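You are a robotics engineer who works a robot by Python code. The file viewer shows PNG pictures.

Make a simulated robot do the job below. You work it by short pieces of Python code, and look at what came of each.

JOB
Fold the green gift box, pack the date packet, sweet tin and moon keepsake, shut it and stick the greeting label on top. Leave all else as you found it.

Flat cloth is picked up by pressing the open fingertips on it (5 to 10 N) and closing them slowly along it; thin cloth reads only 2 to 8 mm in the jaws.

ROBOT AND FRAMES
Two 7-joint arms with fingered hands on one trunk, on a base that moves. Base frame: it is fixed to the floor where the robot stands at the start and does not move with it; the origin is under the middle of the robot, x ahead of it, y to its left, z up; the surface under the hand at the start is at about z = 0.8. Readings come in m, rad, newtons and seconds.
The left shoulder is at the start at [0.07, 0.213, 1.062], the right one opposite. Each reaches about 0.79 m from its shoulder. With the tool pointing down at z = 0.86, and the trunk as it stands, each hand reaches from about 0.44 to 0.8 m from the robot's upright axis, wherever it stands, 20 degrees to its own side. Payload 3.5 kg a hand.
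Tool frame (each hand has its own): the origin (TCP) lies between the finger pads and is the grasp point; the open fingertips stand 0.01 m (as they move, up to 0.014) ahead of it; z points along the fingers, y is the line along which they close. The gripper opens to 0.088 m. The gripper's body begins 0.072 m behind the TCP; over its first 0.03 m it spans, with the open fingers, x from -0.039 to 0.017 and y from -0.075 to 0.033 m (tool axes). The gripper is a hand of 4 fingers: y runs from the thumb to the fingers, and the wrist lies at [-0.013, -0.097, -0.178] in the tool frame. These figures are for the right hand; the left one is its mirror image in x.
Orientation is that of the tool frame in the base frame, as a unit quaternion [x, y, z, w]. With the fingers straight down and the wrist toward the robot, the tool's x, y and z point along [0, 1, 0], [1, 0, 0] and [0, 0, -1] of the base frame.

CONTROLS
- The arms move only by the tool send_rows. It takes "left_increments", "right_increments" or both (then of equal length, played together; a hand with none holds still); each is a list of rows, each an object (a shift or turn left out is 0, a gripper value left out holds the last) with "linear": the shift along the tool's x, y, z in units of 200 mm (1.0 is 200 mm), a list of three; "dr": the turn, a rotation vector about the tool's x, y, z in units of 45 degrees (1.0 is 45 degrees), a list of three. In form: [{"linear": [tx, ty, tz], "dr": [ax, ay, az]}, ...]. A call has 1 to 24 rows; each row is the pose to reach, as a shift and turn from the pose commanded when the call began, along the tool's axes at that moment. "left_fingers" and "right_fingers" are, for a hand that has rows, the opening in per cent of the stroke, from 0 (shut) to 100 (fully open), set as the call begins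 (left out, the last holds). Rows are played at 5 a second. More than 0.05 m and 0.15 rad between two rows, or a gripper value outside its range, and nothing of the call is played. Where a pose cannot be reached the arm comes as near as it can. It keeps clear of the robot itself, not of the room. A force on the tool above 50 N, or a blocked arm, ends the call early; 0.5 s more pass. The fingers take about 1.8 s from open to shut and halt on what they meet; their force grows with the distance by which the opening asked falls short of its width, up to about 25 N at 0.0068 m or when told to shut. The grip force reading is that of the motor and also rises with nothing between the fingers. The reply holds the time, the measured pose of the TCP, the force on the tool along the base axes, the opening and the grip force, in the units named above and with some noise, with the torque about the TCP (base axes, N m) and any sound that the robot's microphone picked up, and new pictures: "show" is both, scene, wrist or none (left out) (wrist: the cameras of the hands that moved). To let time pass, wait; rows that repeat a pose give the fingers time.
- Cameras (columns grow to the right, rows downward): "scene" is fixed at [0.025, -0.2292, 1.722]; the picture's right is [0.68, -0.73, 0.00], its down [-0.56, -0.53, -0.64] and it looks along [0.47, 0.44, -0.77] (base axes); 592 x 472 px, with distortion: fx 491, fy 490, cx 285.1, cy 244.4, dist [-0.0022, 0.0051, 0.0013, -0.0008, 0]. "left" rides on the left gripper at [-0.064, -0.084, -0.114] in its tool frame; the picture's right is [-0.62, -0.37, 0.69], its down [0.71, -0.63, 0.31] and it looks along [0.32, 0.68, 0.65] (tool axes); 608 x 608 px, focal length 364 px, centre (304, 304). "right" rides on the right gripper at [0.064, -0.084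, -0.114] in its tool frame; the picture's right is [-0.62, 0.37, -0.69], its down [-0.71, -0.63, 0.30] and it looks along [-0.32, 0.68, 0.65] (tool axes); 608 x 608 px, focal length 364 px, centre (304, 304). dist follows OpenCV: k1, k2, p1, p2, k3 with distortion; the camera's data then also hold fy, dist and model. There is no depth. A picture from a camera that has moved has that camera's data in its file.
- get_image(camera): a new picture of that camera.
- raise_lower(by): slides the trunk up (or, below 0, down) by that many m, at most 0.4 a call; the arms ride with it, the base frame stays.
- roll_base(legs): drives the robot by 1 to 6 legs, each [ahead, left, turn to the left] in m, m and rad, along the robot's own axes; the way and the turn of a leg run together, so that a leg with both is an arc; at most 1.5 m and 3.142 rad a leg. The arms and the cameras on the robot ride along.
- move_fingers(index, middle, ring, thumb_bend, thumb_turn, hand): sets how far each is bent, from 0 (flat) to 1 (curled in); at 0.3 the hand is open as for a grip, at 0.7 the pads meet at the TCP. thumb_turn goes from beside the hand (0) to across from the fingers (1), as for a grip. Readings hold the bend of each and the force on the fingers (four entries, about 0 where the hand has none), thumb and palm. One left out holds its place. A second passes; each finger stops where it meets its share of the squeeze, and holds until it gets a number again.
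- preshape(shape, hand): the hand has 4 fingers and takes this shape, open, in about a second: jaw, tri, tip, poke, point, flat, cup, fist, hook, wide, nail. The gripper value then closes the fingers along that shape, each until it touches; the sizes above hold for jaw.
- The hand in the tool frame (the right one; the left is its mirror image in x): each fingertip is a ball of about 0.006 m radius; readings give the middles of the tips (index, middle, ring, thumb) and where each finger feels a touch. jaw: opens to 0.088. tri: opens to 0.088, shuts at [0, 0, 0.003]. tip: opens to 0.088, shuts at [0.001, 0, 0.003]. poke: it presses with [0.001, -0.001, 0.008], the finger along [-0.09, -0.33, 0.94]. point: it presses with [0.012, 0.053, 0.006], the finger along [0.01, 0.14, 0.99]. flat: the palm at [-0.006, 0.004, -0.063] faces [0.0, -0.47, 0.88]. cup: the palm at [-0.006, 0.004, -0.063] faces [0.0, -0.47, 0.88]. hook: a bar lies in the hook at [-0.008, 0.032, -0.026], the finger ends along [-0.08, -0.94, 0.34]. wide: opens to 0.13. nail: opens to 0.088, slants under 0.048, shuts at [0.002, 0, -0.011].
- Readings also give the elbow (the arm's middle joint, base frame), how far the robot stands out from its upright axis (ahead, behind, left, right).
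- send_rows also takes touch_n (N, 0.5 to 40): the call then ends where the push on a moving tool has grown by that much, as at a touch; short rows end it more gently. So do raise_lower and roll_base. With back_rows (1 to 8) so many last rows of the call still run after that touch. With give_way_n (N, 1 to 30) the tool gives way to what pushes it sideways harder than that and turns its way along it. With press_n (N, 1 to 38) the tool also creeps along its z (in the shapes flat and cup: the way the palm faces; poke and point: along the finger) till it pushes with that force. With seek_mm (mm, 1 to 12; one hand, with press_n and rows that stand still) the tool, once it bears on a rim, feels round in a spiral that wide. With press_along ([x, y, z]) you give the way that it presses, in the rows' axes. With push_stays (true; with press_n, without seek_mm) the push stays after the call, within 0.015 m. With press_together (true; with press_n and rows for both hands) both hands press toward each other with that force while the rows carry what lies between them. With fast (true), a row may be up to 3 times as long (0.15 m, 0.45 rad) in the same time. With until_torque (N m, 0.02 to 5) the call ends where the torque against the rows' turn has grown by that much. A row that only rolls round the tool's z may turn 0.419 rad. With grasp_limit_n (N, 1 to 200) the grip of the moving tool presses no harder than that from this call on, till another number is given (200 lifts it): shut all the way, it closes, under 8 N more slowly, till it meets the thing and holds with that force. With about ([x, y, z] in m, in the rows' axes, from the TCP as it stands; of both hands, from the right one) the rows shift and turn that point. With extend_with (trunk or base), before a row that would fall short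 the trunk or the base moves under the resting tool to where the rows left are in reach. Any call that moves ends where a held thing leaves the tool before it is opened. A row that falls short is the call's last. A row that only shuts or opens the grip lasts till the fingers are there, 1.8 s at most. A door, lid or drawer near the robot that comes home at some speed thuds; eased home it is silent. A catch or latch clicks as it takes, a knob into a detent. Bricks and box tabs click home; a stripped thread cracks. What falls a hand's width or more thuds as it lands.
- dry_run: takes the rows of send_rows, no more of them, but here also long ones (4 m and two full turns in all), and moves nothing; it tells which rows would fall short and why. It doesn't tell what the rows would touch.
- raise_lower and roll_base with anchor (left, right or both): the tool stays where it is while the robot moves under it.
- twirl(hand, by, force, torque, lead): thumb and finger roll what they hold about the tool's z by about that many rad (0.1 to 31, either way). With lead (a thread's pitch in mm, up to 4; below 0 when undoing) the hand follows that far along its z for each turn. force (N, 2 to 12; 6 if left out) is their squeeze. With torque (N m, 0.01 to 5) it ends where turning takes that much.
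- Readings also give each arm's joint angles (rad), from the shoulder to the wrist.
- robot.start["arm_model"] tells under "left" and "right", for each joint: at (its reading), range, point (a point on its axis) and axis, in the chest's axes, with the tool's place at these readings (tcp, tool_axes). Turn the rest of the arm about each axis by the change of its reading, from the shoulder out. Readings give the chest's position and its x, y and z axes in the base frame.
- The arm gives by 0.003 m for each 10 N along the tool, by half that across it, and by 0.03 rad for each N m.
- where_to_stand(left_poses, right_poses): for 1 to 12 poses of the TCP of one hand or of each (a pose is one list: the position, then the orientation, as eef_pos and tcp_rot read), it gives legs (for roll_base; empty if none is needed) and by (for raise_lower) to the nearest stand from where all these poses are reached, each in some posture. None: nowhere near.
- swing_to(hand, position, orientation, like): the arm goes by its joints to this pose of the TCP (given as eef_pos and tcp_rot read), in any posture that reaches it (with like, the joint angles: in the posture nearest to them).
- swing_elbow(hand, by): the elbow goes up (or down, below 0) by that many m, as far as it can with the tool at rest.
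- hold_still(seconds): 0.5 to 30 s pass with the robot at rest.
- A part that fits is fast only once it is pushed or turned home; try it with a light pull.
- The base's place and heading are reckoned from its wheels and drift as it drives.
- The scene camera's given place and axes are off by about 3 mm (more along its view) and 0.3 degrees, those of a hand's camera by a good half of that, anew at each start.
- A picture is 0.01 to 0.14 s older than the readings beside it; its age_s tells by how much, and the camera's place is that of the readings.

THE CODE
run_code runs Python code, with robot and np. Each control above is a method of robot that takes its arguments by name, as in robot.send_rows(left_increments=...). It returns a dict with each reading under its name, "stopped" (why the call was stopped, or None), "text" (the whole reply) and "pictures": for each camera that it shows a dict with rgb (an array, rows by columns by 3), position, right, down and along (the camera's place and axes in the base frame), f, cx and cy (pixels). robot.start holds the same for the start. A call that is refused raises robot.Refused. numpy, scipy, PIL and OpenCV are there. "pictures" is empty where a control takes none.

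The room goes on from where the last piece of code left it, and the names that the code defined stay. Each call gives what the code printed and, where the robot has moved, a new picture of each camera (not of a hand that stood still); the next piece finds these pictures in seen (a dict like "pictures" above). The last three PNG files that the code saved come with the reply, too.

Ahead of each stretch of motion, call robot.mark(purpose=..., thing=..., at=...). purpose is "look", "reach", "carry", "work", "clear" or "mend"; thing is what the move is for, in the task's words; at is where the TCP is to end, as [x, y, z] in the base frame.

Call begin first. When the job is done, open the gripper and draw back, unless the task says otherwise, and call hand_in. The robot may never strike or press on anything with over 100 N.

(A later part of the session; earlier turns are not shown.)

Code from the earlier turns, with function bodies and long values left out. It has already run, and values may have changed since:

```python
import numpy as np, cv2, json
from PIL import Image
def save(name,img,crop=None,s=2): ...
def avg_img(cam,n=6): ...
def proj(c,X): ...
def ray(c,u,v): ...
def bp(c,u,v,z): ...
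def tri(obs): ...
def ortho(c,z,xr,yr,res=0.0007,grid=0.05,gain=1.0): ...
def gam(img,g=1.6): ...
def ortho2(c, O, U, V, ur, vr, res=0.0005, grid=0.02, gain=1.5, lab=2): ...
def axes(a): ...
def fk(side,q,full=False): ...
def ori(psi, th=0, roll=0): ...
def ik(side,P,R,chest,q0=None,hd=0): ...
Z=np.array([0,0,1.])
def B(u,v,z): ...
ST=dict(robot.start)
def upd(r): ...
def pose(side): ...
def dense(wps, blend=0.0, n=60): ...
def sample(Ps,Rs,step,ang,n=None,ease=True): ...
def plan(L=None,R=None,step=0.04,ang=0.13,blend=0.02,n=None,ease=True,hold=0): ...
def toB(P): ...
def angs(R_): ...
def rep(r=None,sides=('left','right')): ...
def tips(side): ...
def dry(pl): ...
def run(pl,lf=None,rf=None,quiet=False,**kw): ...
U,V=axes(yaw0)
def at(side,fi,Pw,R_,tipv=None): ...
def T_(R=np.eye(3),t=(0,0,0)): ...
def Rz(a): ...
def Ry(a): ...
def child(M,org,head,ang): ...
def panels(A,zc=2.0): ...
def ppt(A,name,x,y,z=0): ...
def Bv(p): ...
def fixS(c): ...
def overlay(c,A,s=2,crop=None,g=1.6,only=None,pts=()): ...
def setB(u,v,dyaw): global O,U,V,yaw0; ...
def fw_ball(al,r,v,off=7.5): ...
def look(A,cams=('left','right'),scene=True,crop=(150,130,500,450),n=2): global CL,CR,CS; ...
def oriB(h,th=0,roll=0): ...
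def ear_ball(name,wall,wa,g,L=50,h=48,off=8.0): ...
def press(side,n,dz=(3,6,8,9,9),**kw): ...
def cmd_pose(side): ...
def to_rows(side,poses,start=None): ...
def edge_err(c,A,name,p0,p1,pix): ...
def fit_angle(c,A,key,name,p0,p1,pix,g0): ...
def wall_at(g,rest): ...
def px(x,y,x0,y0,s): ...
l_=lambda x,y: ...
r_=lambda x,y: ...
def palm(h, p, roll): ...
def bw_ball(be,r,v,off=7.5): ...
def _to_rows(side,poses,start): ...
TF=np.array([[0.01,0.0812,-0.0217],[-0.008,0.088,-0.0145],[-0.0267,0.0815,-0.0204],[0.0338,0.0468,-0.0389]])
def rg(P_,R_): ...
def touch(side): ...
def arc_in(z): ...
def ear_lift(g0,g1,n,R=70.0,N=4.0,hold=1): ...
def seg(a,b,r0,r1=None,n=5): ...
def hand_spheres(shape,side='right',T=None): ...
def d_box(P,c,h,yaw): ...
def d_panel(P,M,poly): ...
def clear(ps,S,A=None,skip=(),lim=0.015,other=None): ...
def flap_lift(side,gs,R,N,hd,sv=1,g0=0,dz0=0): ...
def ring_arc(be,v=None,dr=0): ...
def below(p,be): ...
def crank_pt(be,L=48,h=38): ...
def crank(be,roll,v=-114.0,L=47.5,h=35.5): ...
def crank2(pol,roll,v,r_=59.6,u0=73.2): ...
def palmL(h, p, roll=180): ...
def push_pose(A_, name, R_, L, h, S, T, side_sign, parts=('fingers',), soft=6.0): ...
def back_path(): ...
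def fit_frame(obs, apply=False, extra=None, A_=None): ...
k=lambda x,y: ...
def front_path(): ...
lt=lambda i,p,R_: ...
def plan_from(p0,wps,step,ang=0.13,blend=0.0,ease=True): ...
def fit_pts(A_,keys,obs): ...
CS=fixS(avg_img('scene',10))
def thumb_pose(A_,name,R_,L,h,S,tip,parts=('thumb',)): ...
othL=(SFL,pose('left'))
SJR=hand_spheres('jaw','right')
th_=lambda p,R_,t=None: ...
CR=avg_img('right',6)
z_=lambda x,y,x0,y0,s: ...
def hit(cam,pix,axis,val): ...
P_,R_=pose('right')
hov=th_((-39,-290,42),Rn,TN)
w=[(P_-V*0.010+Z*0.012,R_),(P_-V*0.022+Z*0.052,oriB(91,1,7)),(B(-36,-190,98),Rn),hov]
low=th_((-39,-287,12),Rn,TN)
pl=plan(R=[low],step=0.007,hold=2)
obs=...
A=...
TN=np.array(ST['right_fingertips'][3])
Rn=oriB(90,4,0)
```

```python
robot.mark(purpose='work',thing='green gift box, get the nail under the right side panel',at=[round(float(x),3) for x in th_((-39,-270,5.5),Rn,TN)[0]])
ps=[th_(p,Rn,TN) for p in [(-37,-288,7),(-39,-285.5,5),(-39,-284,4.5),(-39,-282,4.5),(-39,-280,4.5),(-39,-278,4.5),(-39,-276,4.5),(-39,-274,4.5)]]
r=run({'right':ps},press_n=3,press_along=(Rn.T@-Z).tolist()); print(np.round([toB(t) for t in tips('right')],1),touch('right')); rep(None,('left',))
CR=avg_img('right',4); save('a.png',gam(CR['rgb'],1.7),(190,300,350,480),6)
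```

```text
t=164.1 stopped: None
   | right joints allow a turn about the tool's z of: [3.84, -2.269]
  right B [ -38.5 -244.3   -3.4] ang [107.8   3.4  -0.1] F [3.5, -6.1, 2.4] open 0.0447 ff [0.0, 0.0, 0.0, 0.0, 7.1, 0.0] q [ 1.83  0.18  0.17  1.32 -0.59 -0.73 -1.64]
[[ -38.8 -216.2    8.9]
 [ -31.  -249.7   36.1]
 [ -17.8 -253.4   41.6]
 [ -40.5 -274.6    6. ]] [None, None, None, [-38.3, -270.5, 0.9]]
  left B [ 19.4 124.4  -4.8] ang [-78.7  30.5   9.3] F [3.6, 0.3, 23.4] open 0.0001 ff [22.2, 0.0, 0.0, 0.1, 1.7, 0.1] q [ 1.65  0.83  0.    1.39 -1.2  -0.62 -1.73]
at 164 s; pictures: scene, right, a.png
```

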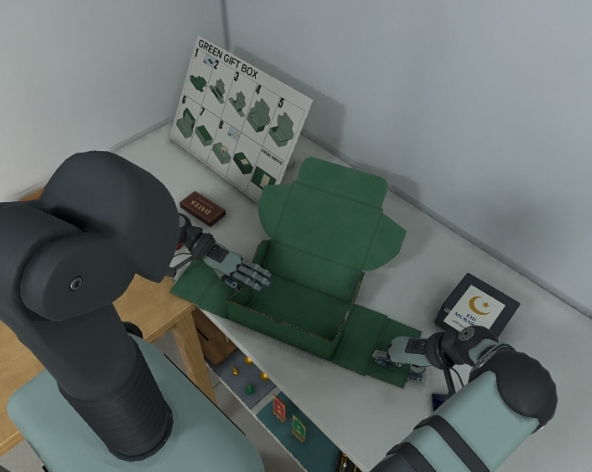

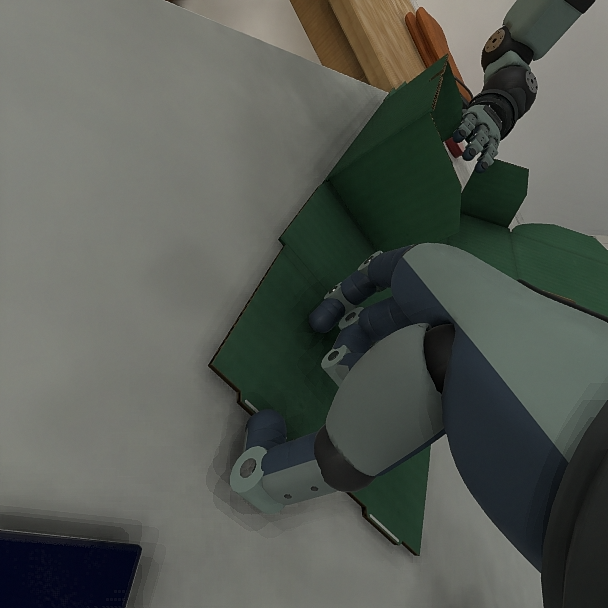

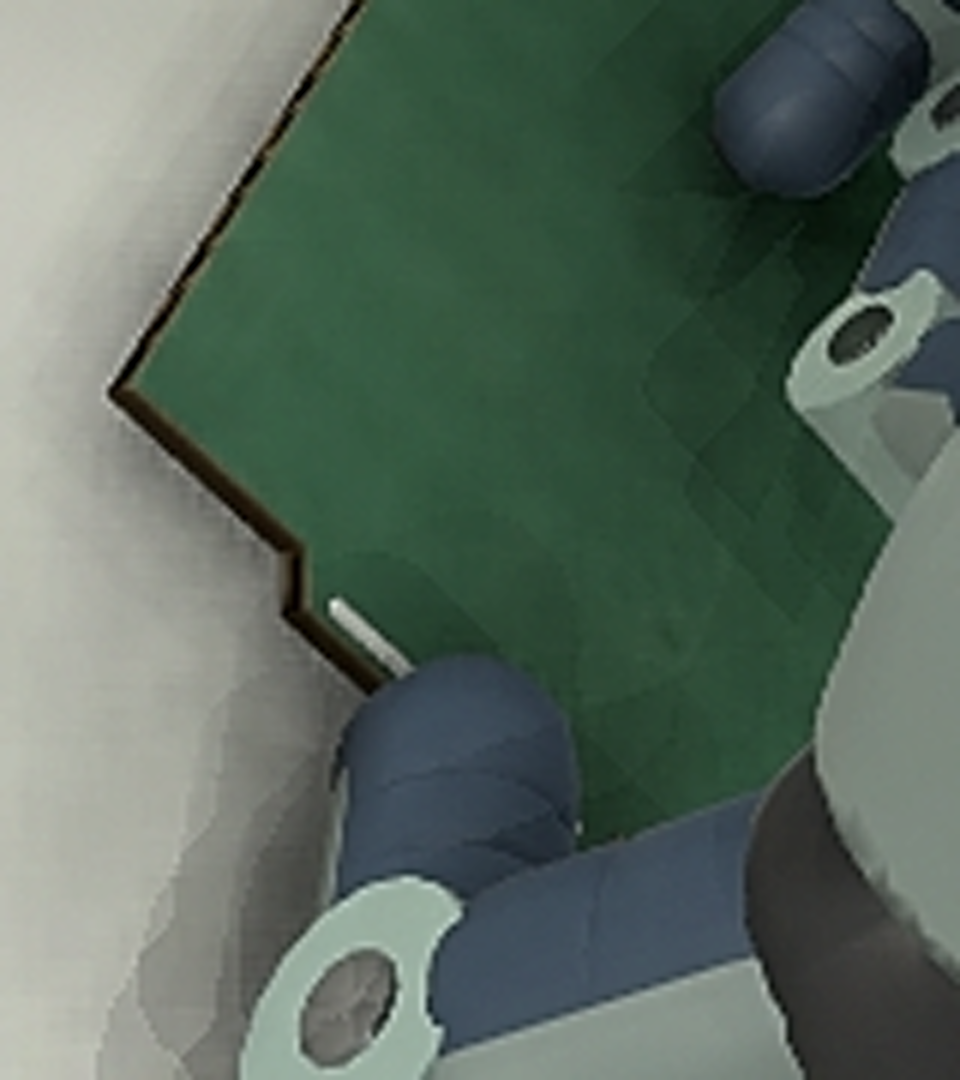

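```python
def chain(th,be,rho=73.0):
    a=np.radians([th,th+be/2,th+be]); l=np.array([73,6.3,rho]); return np.array([-(l*np.cos(a)).sum(),2+(l*np.sin(a)).sum()])
Pc,Rc=cmd_pose('right'); Rc=Rn
Pc=Pc+(pose('right')[1]-Rn)@TN   # keep the thumb tip where it is
e0=chain(0,0)
def hook(th,be,extra=0.0):
    d=chain(th,be)-e0; return (Pc+V*(d[0]+extra)/1000+Z*d[1]/1000,Rc)
ps=[hook(0,b_,e_) for b_,e_ in ((2,0.5),(5,0.9),(9,1.0),(14,1.0),(20,0.8))]+[hook(1,26,0.5)]
robot.mark(purpose='work',thing='green gift box, crease the right side wall',at=[round(float(x),3) for x in hook(66,84)[0]])
r=run({'right':ps}); print(np.round(toB(tips('right')[3]),1),touch('right'))
ok=ST['right_finger forces'][4]>1.2
if ok:
    w=[hook(*a) for a in ((4,36),(10,48),(20,60),(32,70),(46,78),(58,82),(66,84))]
    p2=plan_from(ps[-1],w,0.02,blend=0.008)
    r=run({'right':p2+[p2[-1]]*2}); print(np.round(toB(tips('right')[3]),1),touch('right'))
rep(None,('left',))
look({**A,'sr':66,'tr':42,'ir':42} if ok else A,cams=('right',))
```

```text
t=165.8 stopped: None
   | right joints allow a turn about the tool's z of: [3.84, -2.094]
  right B [ -40.5 -237.7   31.1] ang [108.    3.9   0.3] F [1.6, -8.5, 2.1] open 0.0438 ff [0.0, 0.0, 0.1, 0.0, 8.8, 0.1] q [ 1.93  0.19  0.17  1.4  -0.59 -0.75 -1.6 ]
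[ -40.5 -267.5   40.3] [None, None, None, [-38.7, -263.4, 33.0]]
t=169.1 stopped: None
   | right joints allow a turn about the tool's z of: [1.396, -1.571]
  right B [-40.  -50.3 109.8] ang [108.7   4.4  -0.1] F [0.0, -0.5, -0.7] open 0.0438 ff [0.0, 0.1, 0.0, 0.0, 0.0, 0.0] q [ 2.15 -0.1   0.43  1.58 -0.49 -0.54 -1.31]
[-39.4 -79.1 119.1] [None, None, None, [-38.0, -76.0, 111.4]]
  left B [ 18.3 126.4  -4.9] ang [-78.7  30.2   9.8] F [1.3, -0.4, 22.9] open 0.0805 ff [18.3, 0.0, 5.2, 0.0, 3.1, 0.1] q [ 1.65  0.83 -0.    1.4  -1.2  -0.61 -1.74]
at 169 s; pictures: scene, right, left, a.png, b.png
```

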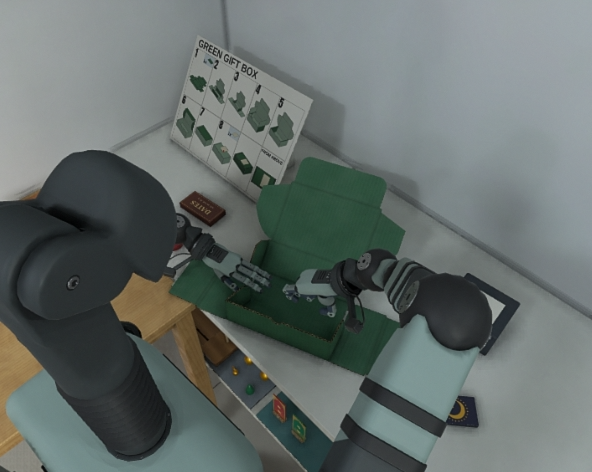

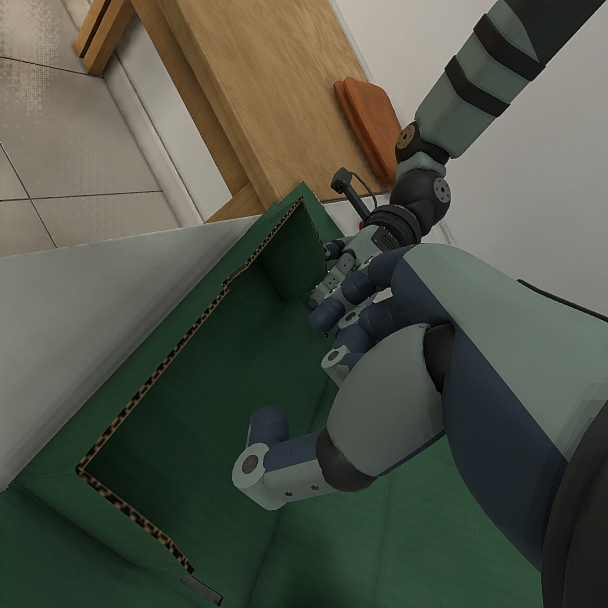

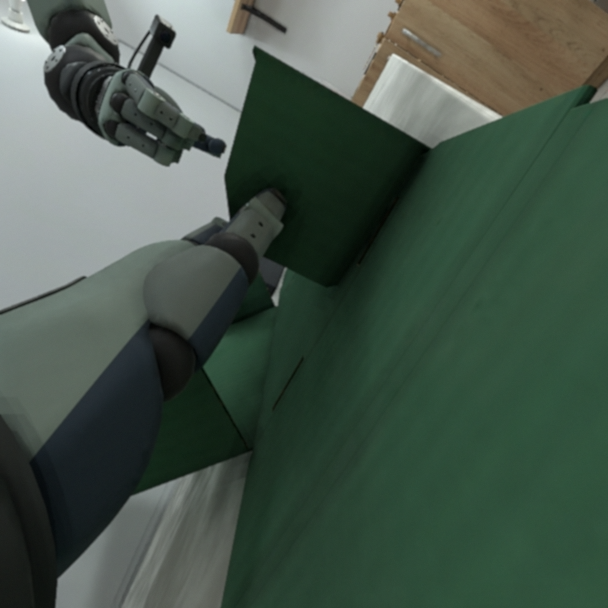

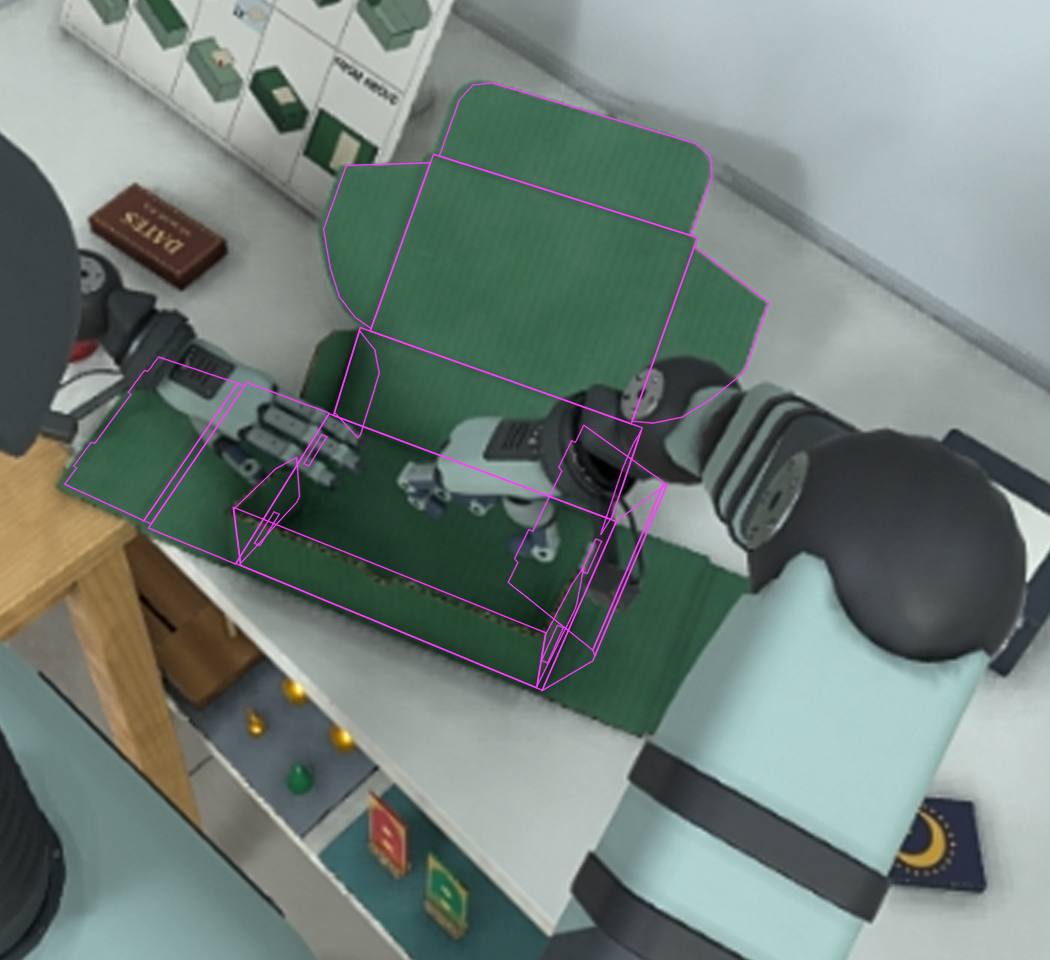

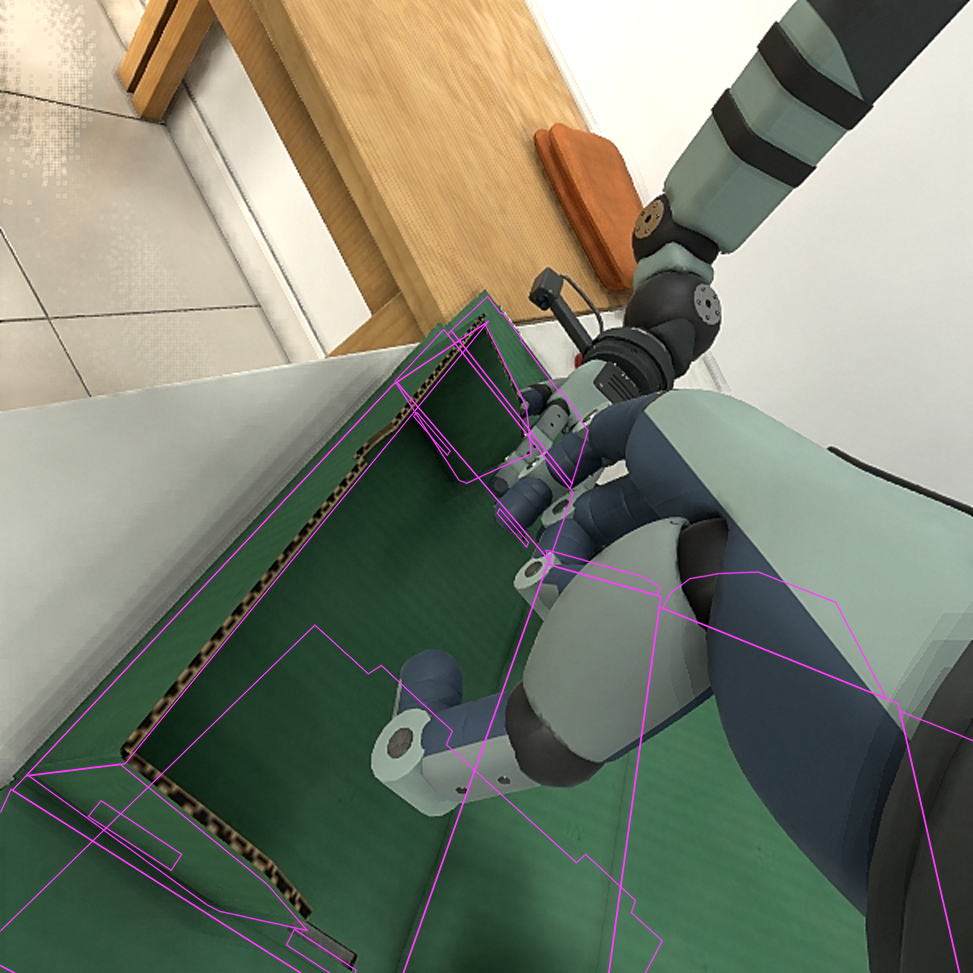

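```python
Rp=oriB(90,0,0)
TP=np.array([0,-0.058,-0.004])
hov=th_((-39,-288,24),Rp,TP)
pl=plan(R=[th_((-39,-195,100),Rn,TN),hov],step=0.04,blend=0.03)
SN=hand_spheres('nail','right'); print(len(pl['right']),clear(pl['right'],SN,A,other=othL))
robot.mark(purpose='mend',thing='green gift box, right side panel slipped off the nail',at=[round(float(x),3) for x in hov[0]])
r=run(pl)
r=upd(robot.move_fingers(thumb_bend=0.05,hand='right')); rep(r,('right',)); print(np.round(np.array(ST['right_fingertips'])*1000,1),ST['right_bend'],np.round([toB(t) for t in tips('right')],1))
look(A,cams=('right',))
```

```text
7 {}
t=171.7 stopped: None
   | right joints allow a turn about the tool's z of: [3.665, -2.094]
  right B [ -38.9 -231.3   20.3] ang [108.2   0.1   0.1] F [-0.8, -0.5, -0.7] open 0.0438 ff [0.1, 0.1, 0.1, 0.0, 0.0, 0.0] q [ 1.94  0.11  0.12  1.42 -0.58 -0.68 -1.59]
t=173.0 stopped: None
  right B [ -38.8 -231.4   20.1] ang [108.2   0.1   0.1] F [-0.7, 0.7, -0.3] open 0.0637 ff [0.0, 0.0, 0.0, 0.0, 0.0, 0.0] q [ 1.94  0.11  0.12  1.42 -0.58 -0.68 -1.59]
[[  0.4  28.8 -10.6]
 [ -7.6  -3.  -39.7]
 [-20.8  -6.3 -45.4]
 [-15.8 -48.7  -4.5]] [0.58, 0.93, 0.95, 0.03, 1.0] [[ -39.2 -202.6   30.8]
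 [ -31.2 -234.5   59.8]
 [ -17.9 -237.8   65.5]
 [ -23.  -280.1   24.5]]
at 173 s; pictures: scene, right, left, a.png, b.png
```

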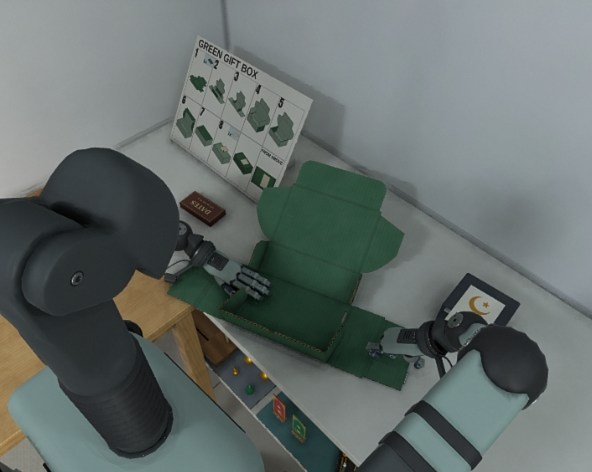

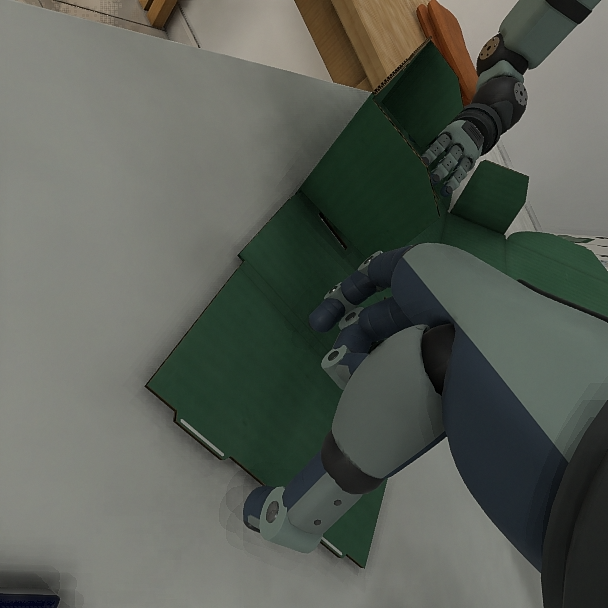

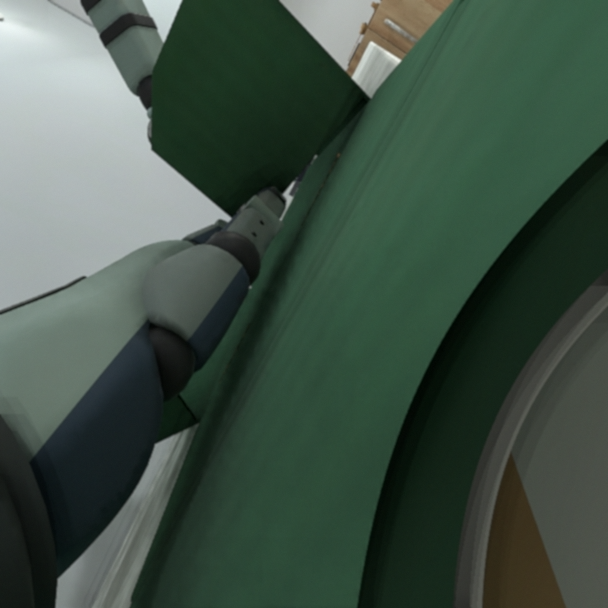

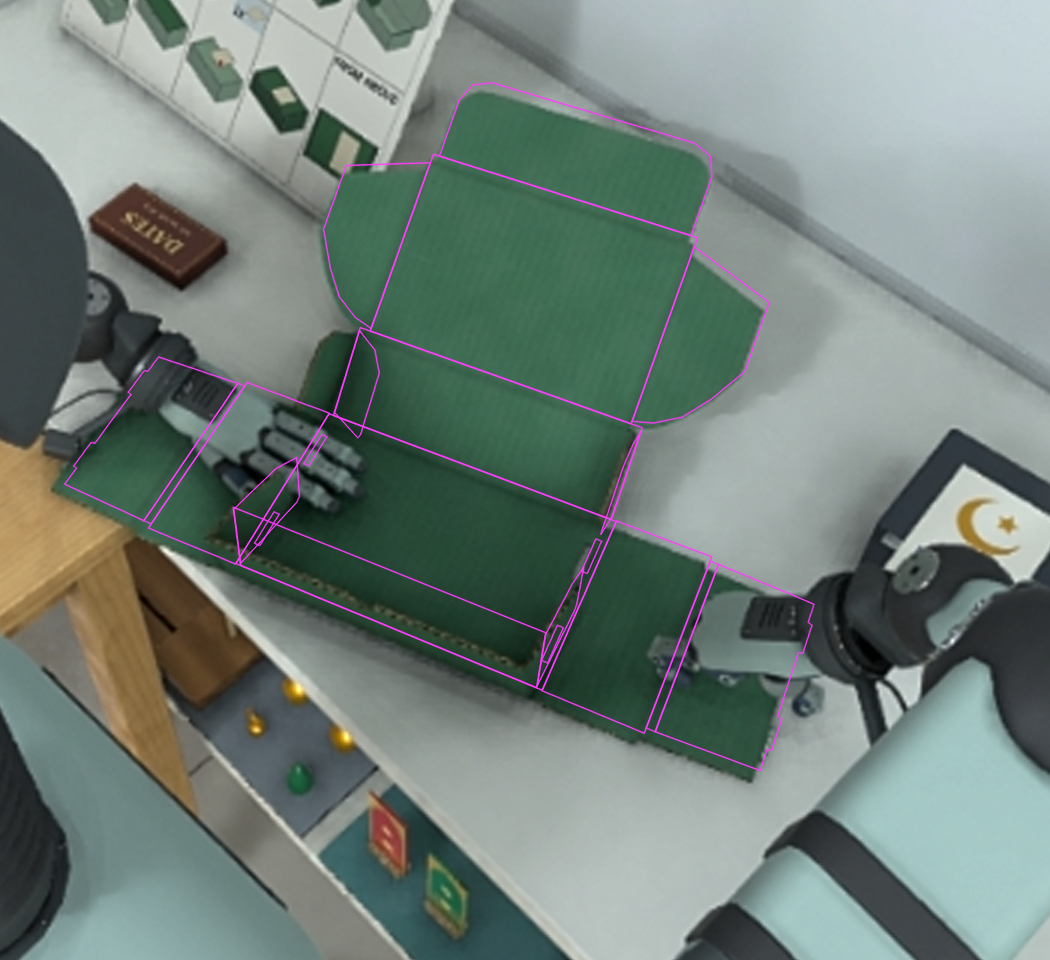

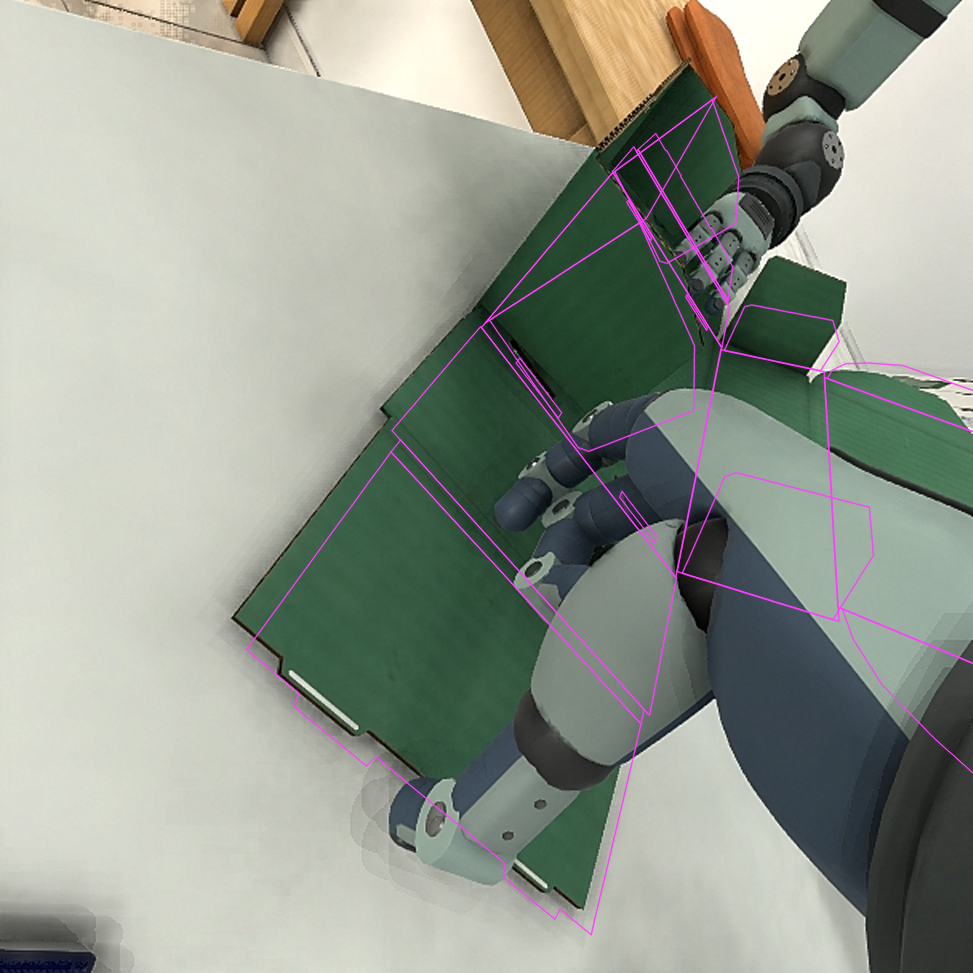

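```python
rep(); print(np.round([toB(t) for t in tips('left')],1),touch('left'),ST['left_ft_torque'],ST.get('left_still pressing with'))
P_,R_=pose('left'); print('cam',np.round(toB(P_+R_@np.array([-0.064,-0.084,-0.114])),1))
print(r['text'])
CL=avg_img('left',3)
save('a.png',gam(CS['rgb'],1.5),(140,190,300,340),6)
```

```text
left B [ 16.  129.4 -33.8] ang [-79.1  28.6   9.8] F [0.4, 0.7, 0.3] open 0.0 ff [0.0, 0.0, 0.1, 0.1, 0.3, 0.2] q [ 1.56  0.82  0.04  1.34 -1.19 -0.6  -1.77]
  right B [ -38.8 -231.4   20.1] ang [108.2   0.1   0.1] F [-0.7, 0.7, -0.3] open 0.0637 ff [0.0, 0.0, 0.0, 0.0, 0.0, 0.0] q [ 1.94  0.11  0.12  1.42 -0.58 -0.68 -1.59]
[[-11.1  71.7  21.1]
 [  5.9  59.5  23.8]
 [ 24.8  65.1  26.6]
 [-30.7 113.3  17. ]] [[-9.0, 97.5, 25.1], None, [33.4, 119.3, 33.2], [-33.8, 109.5, 16.1]] [-0.02, -0.01, 0.0] 22
cam [-40.1 266.4  13.3]
t: 173.0
left_eef_pos: [0.4243, 0.2711, 0.7662]
left_tcp_rot: [0.962, 0.07, 0.106, 0.241]
left_force: [0.4, 0.7, 0.3]
left_mean force: [-0.16, 0.0, -0.12]
left_still pressing with: 22
left_ft_torque: [-0.02, -0.01, 0.0]
left_opening: 0.0
left_gripper_force: 0.2
left_shape: flat
left_bend: [0.0, 0.0, 0.0, 0.7, 0.0]
left_finger forces: [0.0, 0.0, 0.1, 0.1, 0.3, 0.2]
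left_fingertips: [[-0.01, 0.0809, -0.0207], [0.0086, 0.0894, -0.0155], [0.0269, 0.0822, -0.0191], [-0.035, 0.0471, -0.0397]]
left_joint angles: [1.56, 0.817, 0.038, 1.34, -1.19, -0.595, -1.766]
left_elbow: [0.2695, 0.4273, 1.1099]
right_eef_pos: [0.4846, -0.0888, 0.8201]
right_tcp_rot: [-0.158, 0.987, 0.001, -0.001]
right_force: [-0.7, 0.7, -0.3]
right_mean force: [0.36, -0.03, -0.01]
right_ft_torque: [-0.04, -0.03, 0.02]
right_opening: 0.0637
right_gripper_force: 0.1
right_shape: fingers
right_bend: [0.58, 0.93, 0.95, 0.03, 1.0]
right_finger forces: [0.0, 0.0, 0.0, 0.0, 0.0, 0.0]
right_fingertips: [[0.0004, 0.0288, -0.0106], [-0.0076, -0.003, -0.0397], [-0.0208, -0.0063, -0.0454], [-0.0158, -0.0487, -0.0045]]
right_joint angles: [1.937, 0.112, 0.124, 1.421, -0.585, -0.675, -1.593]
right_elbow: [0.3514, -0.2405, 1.2207]
trunk travel left (down, up): [-0.705, 0.135]
robot x, y, heading: [-0.0011, 0.0012, 0.006]
stands out: [0.576, 0.265, 0.541, 0.294]
chest position: [0.0043, 0.002, 1.1424]
chest axes: [[1.0, 0.0, -0.0035], [0.0, 1.0, -0.0011], [0.0035, 0.0011, 1.0]]
at 173 s; pictures: a.png
```

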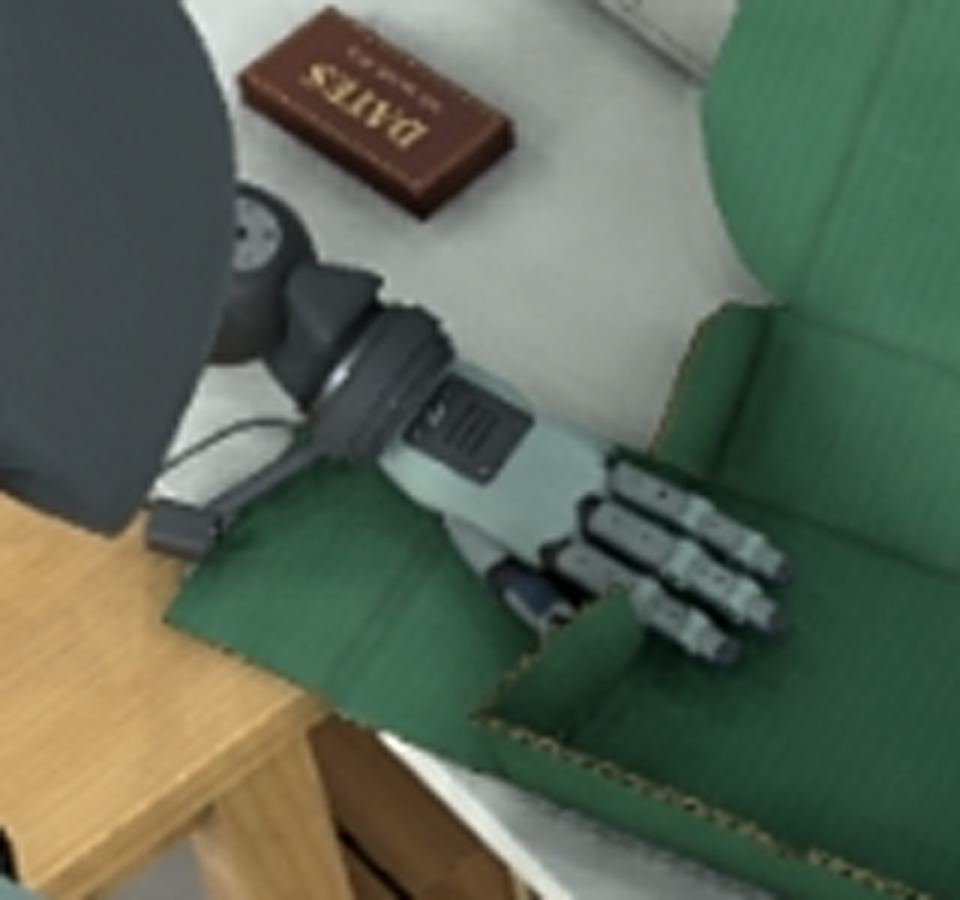

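```python
CR=avg_img('right',4)
obs=[(CR,k(235,618),(-68,-268.8,2.5)),(CR,k(382,410),(-75,-191.5,2.5)),(CR,k(583,906),(68,-268.8,2.5)),(CR,k(479,309),(-75,-119,2.5))]
x=fit_frame(obs,True)
A=fit_pts({**A,'f':70},['f','ebl'],[(CR,k(689,62),'f',(72.5,-114.5,0)),(CR,k(846,283),'ebl',(69.5,-54,0)),(CR,k(778,257),'ebl',(68.5,-4,0))])
A['efl']=88;A['efr']=84
P_,R_=pose('right'); tip=np.array(ST['right_fingertips'][3])
d=ray(CR,*k(436,818)); d=R_.T@d/np.linalg.norm(d); o=R_.T@(CR['position']-P_)
for t_ in np.arange(0.10,0.15,0.004):
    p=o+d*t_; print(np.round(p*1000,1),round(np.linalg.norm(p-tip)*1000,1))
save('a.png',overlay(CR,A,2,g=1.8,only=['ir'],pts=[tips('right')[3]]),(400,800,800,1200),2.2)
Image.fromarray(overlay(CS,A,3,(150,130,500,450),1.4)).save('b.png')
print(np.round([toB(t) for t in tips('left')],1),np.round([toB(t) for t in tips('right')],1))
```

```text
du,dv,dyaw [-6.68  4.43  0.18] res mm [[0.6, -0.0], [0.6, -0.5], [-0.3, 0.3], [-2.4, 0.3]]
O [0.4416 0.1453 0.8   ] yaw 18.335189749767743
{'f': np.float64(78.2), 'ebl': np.float64(103.2)} [[1.7, -1.5], [-8.5, -6.2], [-18.4, 2.3]]
[  5.1 -57.9 -38.6] 41.1
[  2.8 -56.9 -35.5] 37.1
[  0.4 -55.9 -32.4] 33.1
[ -1.9 -54.9 -29.4] 29.1
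[ -4.3 -53.9 -26.3] 25.2
[ -6.6 -52.9 -23.2] 21.3
[ -9.  -51.8 -20.1] 17.4
[-11.3 -50.8 -17.1] 13.5
[-13.7 -49.8 -14. ] 9.8
[-16.  -48.8 -10.9] 6.4
[-18.4 -47.8  -7.8] 4.3
[-20.7 -46.8  -4.8] 5.3
[-23.1 -45.8  -1.7] 8.3
[[ -4.2  67.3  21.1]
 [ 12.7  55.   23.8]
 [ 31.7  60.6  26.6]
 [-23.7 108.9  17. ]] [[ -33.2 -207.    30.8]
 [ -25.2 -238.9   59.8]
 [ -12.  -242.2   65.5]
 [ -17.2 -284.5   24.5]]
at 173 s; pictures: a.png, b.png
```

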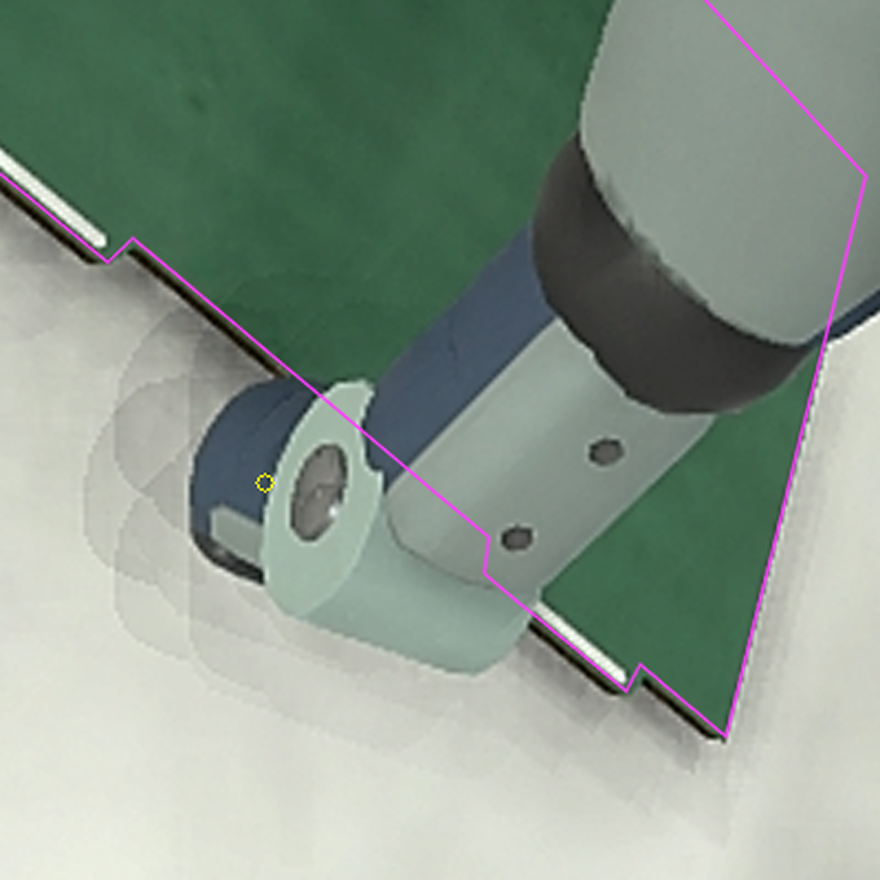

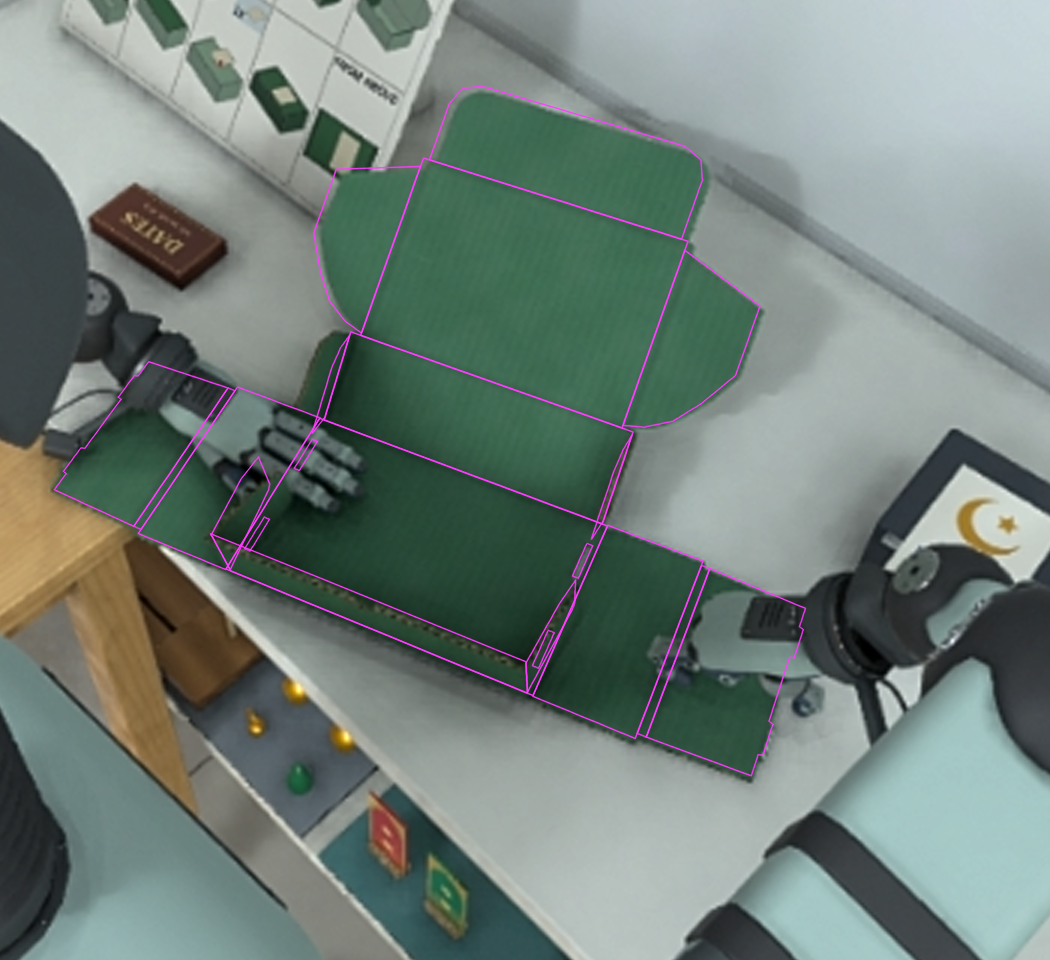

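```python
A={**A,'f':74,'ebl':72,'efl':108}
SFR=hand_spheres('flat','right'); SFL=hand_spheres('flat','left')
ch=np.array(ST['chest position']); qR=np.array(ST['right_joint angles'])
rm=lambda p,R_,i=1:(B(*p)-R_@TF[i],R_)
for h in (90,75,62):
  for p in (25,32):
    R_=palm(h,p,180); out=[]
    for pt in ((-39,-277,6),(-39,-200,85),(-39,-82,114)):
        q,e,er,pts=ik('right',rm(pt,R_)[0],R_,ch,qR); out.append((np.round(q[3:6],2).tolist(),round(e*1000,1),round(er,2)))
    print(h,p,out,clear([rm((-39,-277,6),R_)],SFR,A,lim=0.04,skip=('ir',)))
RLb=palmL(-97,21,180); Lb=lt(1,(12,57,9),RLb)
print(clear([Lb],SFL,A,lim=0.012)); print(dry(plan(L=[Lb])))
```

```text
90 25 [([0.84, -0.58, -1.22], np.float64(0.0), np.float64(0.0)), ([1.31, -0.73, -0.93], np.float64(0.0), np.float64(0.0)), ([1.57, -0.67, -0.66], np.float64(0.0), np.float64(0.0))] {'body/table': (30, 0)}
90 32 [([0.99, -0.65, -1.06], np.float64(0.0), np.float64(0.0)), ([1.4, -0.68, -0.86], np.float64(0.0), np.float64(0.0)), ([1.62, -0.6, -0.64], np.float64(0.0), np.float64(0.0))] {'body/table': (39, 0)}
75 25 [([1.19, -0.74, -0.81], np.float64(0.0), np.float64(0.0)), ([1.61, -0.7, -0.6], np.float64(0.0), np.float64(0.0)), ([1.85, -0.61, -0.33], np.float64(0.0), np.float64(0.0))] {'body/table': (30, 0)}
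75 32 [([1.32, -0.68, -0.71], np.float64(0.0), np.float64(0.0)), ([1.68, -0.63, -0.56], np.float64(0.0), np.float64(0.0)), ([1.88, -0.53, -0.34], np.float64(0.0), np.float64(0.0))] {'body/table': (39, 0)}
62 25 [([1.47, -0.73, -0.5], np.float64(0.0), np.float64(0.0)), ([1.85, -0.67, -0.32], np.float64(0.0), np.float64(0.0)), ([2.06, -0.57, -0.04], np.float64(0.0), np.float64(0.0))] {'body/table': (30, 0)}
62 32 [([1.56, -0.64, -0.44], np.float64(0.0), np.float64(0.0)), ([1.89, -0.58, -0.31], np.float64(0.0), np.float64(0.0)), ([2.07, -0.48, -0.07], np.float64(0.0), np.float64(0.0))] {'body/table': (39, 0)}
{'body/ebl': (-12, 0), 'fingers/base': (1, 0), 'fingers/efl': (3, 0), 'fingers/ebl': (-8, 0), 'thumb/efl': (3, 0)}
every row is in reach
left fingertips at the last pose, as now bent (base frame): [[0.416, 0.207, 0.815], [0.437, 0.202, 0.812], [0.453, 0.213, 0.814], [0.384, 0.239, 0.823]]
at 173 s; pictures: scene
```

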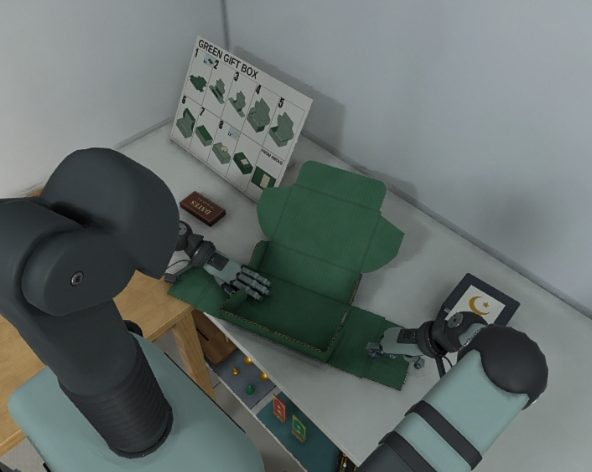

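```python
A=fit_pts(A,['ebl'],[(CS,z_(318,343,150,130,3),'ebl',(69.5,-54,0)),(CS,z_(333,332,150,130,3),'ebl',(46,-66,0)),(CS,z_(302,392,150,130,3),'ebl',(69.5,-6,0))])
print(clear([pose('left')],SFL,A,lim=0.012))
for h,p,u in ((-90,19,10),(-86,19,12),(-86,17,12),(-82,18,14)):
    RLb=palmL(h,p,180); Lb=lt(1,(u,57,9),RLb); print(h,p,u,clear([Lb],SFL,A,lim=0.012))
```

```text
{'ebl': np.float64(90.0)} [[-5.2, 13.2], [-4.5, 8.7], [-7.0, 22.6]]
{'body/ebl': (8, 0), 'wrist/table': (7, 0), 'wrist/il': (5, 0), 'cam/table': (-5, 0), 'cam/il': (-7, 0), 'fingers/efl': (3, 0), 'fingers/ebl': (-2, 0), 'thumb/base': (8, 0), 'thumb/efl': (4, 0), 'thumb/sl': (4, 0), 'thumb/tl': (4, 0), 'thumb/il': (6, 0)}
-90 19 10 {'body/ebl': (10, 0), 'fingers/base': (1, 0), 'fingers/efl': (0, 0), 'fingers/ebl': (5, 0), 'thumb/base': (11, 0), 'thumb/efl': (-3, 0)}
-86 19 12 {'fingers/base': (1, 0), 'fingers/efl': (-2, 0), 'fingers/ebl': (7, 0), 'thumb/base': (11, 0), 'thumb/efl': (-7, 0)}
-86 17 12 {'fingers/base': (1, 0), 'fingers/efl': (-1, 0), 'fingers/ebl': (9, 0), 'thumb/base': (9, 0), 'thumb/efl': (-7, 0), 'thumb/sl': (11, 0)}
-82 18 14 {'fingers/base': (1, 0), 'fingers/efl': (-3, 0), 'fingers/ebl': (9, 0), 'thumb/base': (10, 0), 'thumb/efl': (-5, 0)}
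at 173 s; pictures: none, as the robot has not moved
```

```python
A['ebl']=85
RLb=palmL(-90,19,180); Lb=lt(1,(11,57,10),RLb)
robot.mark(purpose='mend',thing='green gift box, pin the base again',at=[round(float(x),3) for x in Lb[0]])
pl=plan(L=[Lb],step=0.008,ang=0.08,hold=3)
r=run(pl,press_n=22,push_stays=True,press_along=(pose('left')[1].T@-Z).tolist()); print(np.round([toB(t) for t in tips('left')],1),touch('left'))
Rf=palm(78,27,180)
st=rm((-39,-286,11),Rf)
robot.mark(purpose='reach',thing='green gift box, right side panel',at=[round(float(x),3) for x in st[0]])
r=upd(robot.preshape(shape='flat',hand='right'))
pl=plan(R=[rm((-39,-275,32),Rf),st],step=0.035,blend=0.012,hold=1)
print(clear(pl['right'],SFR,A))
r=run(pl); print(np.round([toB(t) for t in tips('right')],1),np.round(np.array(ST['right_fingertips'])*1000,1)); rep(None,('left',))
look(A)
```

```text
t=175.1 stopped: None
   | left joints allow a turn about the tool's z of: [2.094, -1.745]
  left B [  4.8 133.4 -46.8] ang [-71.4  21.8   0.3] F [3.5, 1.8, 22.5] open 0.0 ff [5.8, 6.2, 5.7, 0.0, 5.5, 0.0] q [ 1.68  0.78 -0.1   1.52 -1.05 -0.45 -1.71]
[[ -5.   64.5   6.3]
 [ 14.5  55.3   6. ]
 [ 32.5  63.9   6.1]
 [-28.3 104.3   8. ]] [[-5.7, 64.8, 3.0], [13.5, 55.1, 3.5], [32.4, 64.2, 2.9], [-31.5, 101.9, 4.0]]
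{'fingers/ir': (10, 5)}
t=178.6 stopped: None
   | right joints allow a turn about the tool's z of: [4.014, -2.094]
  right B [ -63.9 -367.1  -19.5] ang [96.3 10.1  0.1] F [-0.2, 0.3, -0.2] open 0.0804 ff [0.0, 0.1, 0.0, 0.1, 0.1, 0.0] q [ 1.7   0.52  0.18  1.16 -0.72 -0.87 -1.64]
[[ -57.2 -291.3   14.5]
 [ -37.4 -285.6   11.9]
 [ -21.7 -297.2   14.6]
 [ -85.  -319.5   28.3]] [[  9.3  80.3 -20.2]
 [ -8.9  89.4 -16. ]
 [-26.6  81.9 -20.1]
 [ 30.7  49.9 -39.6]]
  left B [  4.7 130.9 -42.4] ang [-71.2  22.1   0.8] F [3.2, -0.5, 22.1] open 0.0 ff [7.8, 9.1, 5.7, 0.1, 0.1, 0.0] q [ 1.7   0.78 -0.11  1.54 -1.05 -0.44 -1.72]
at 179 s; pictures: scene, right, left, a.png, b.png, c.png
```

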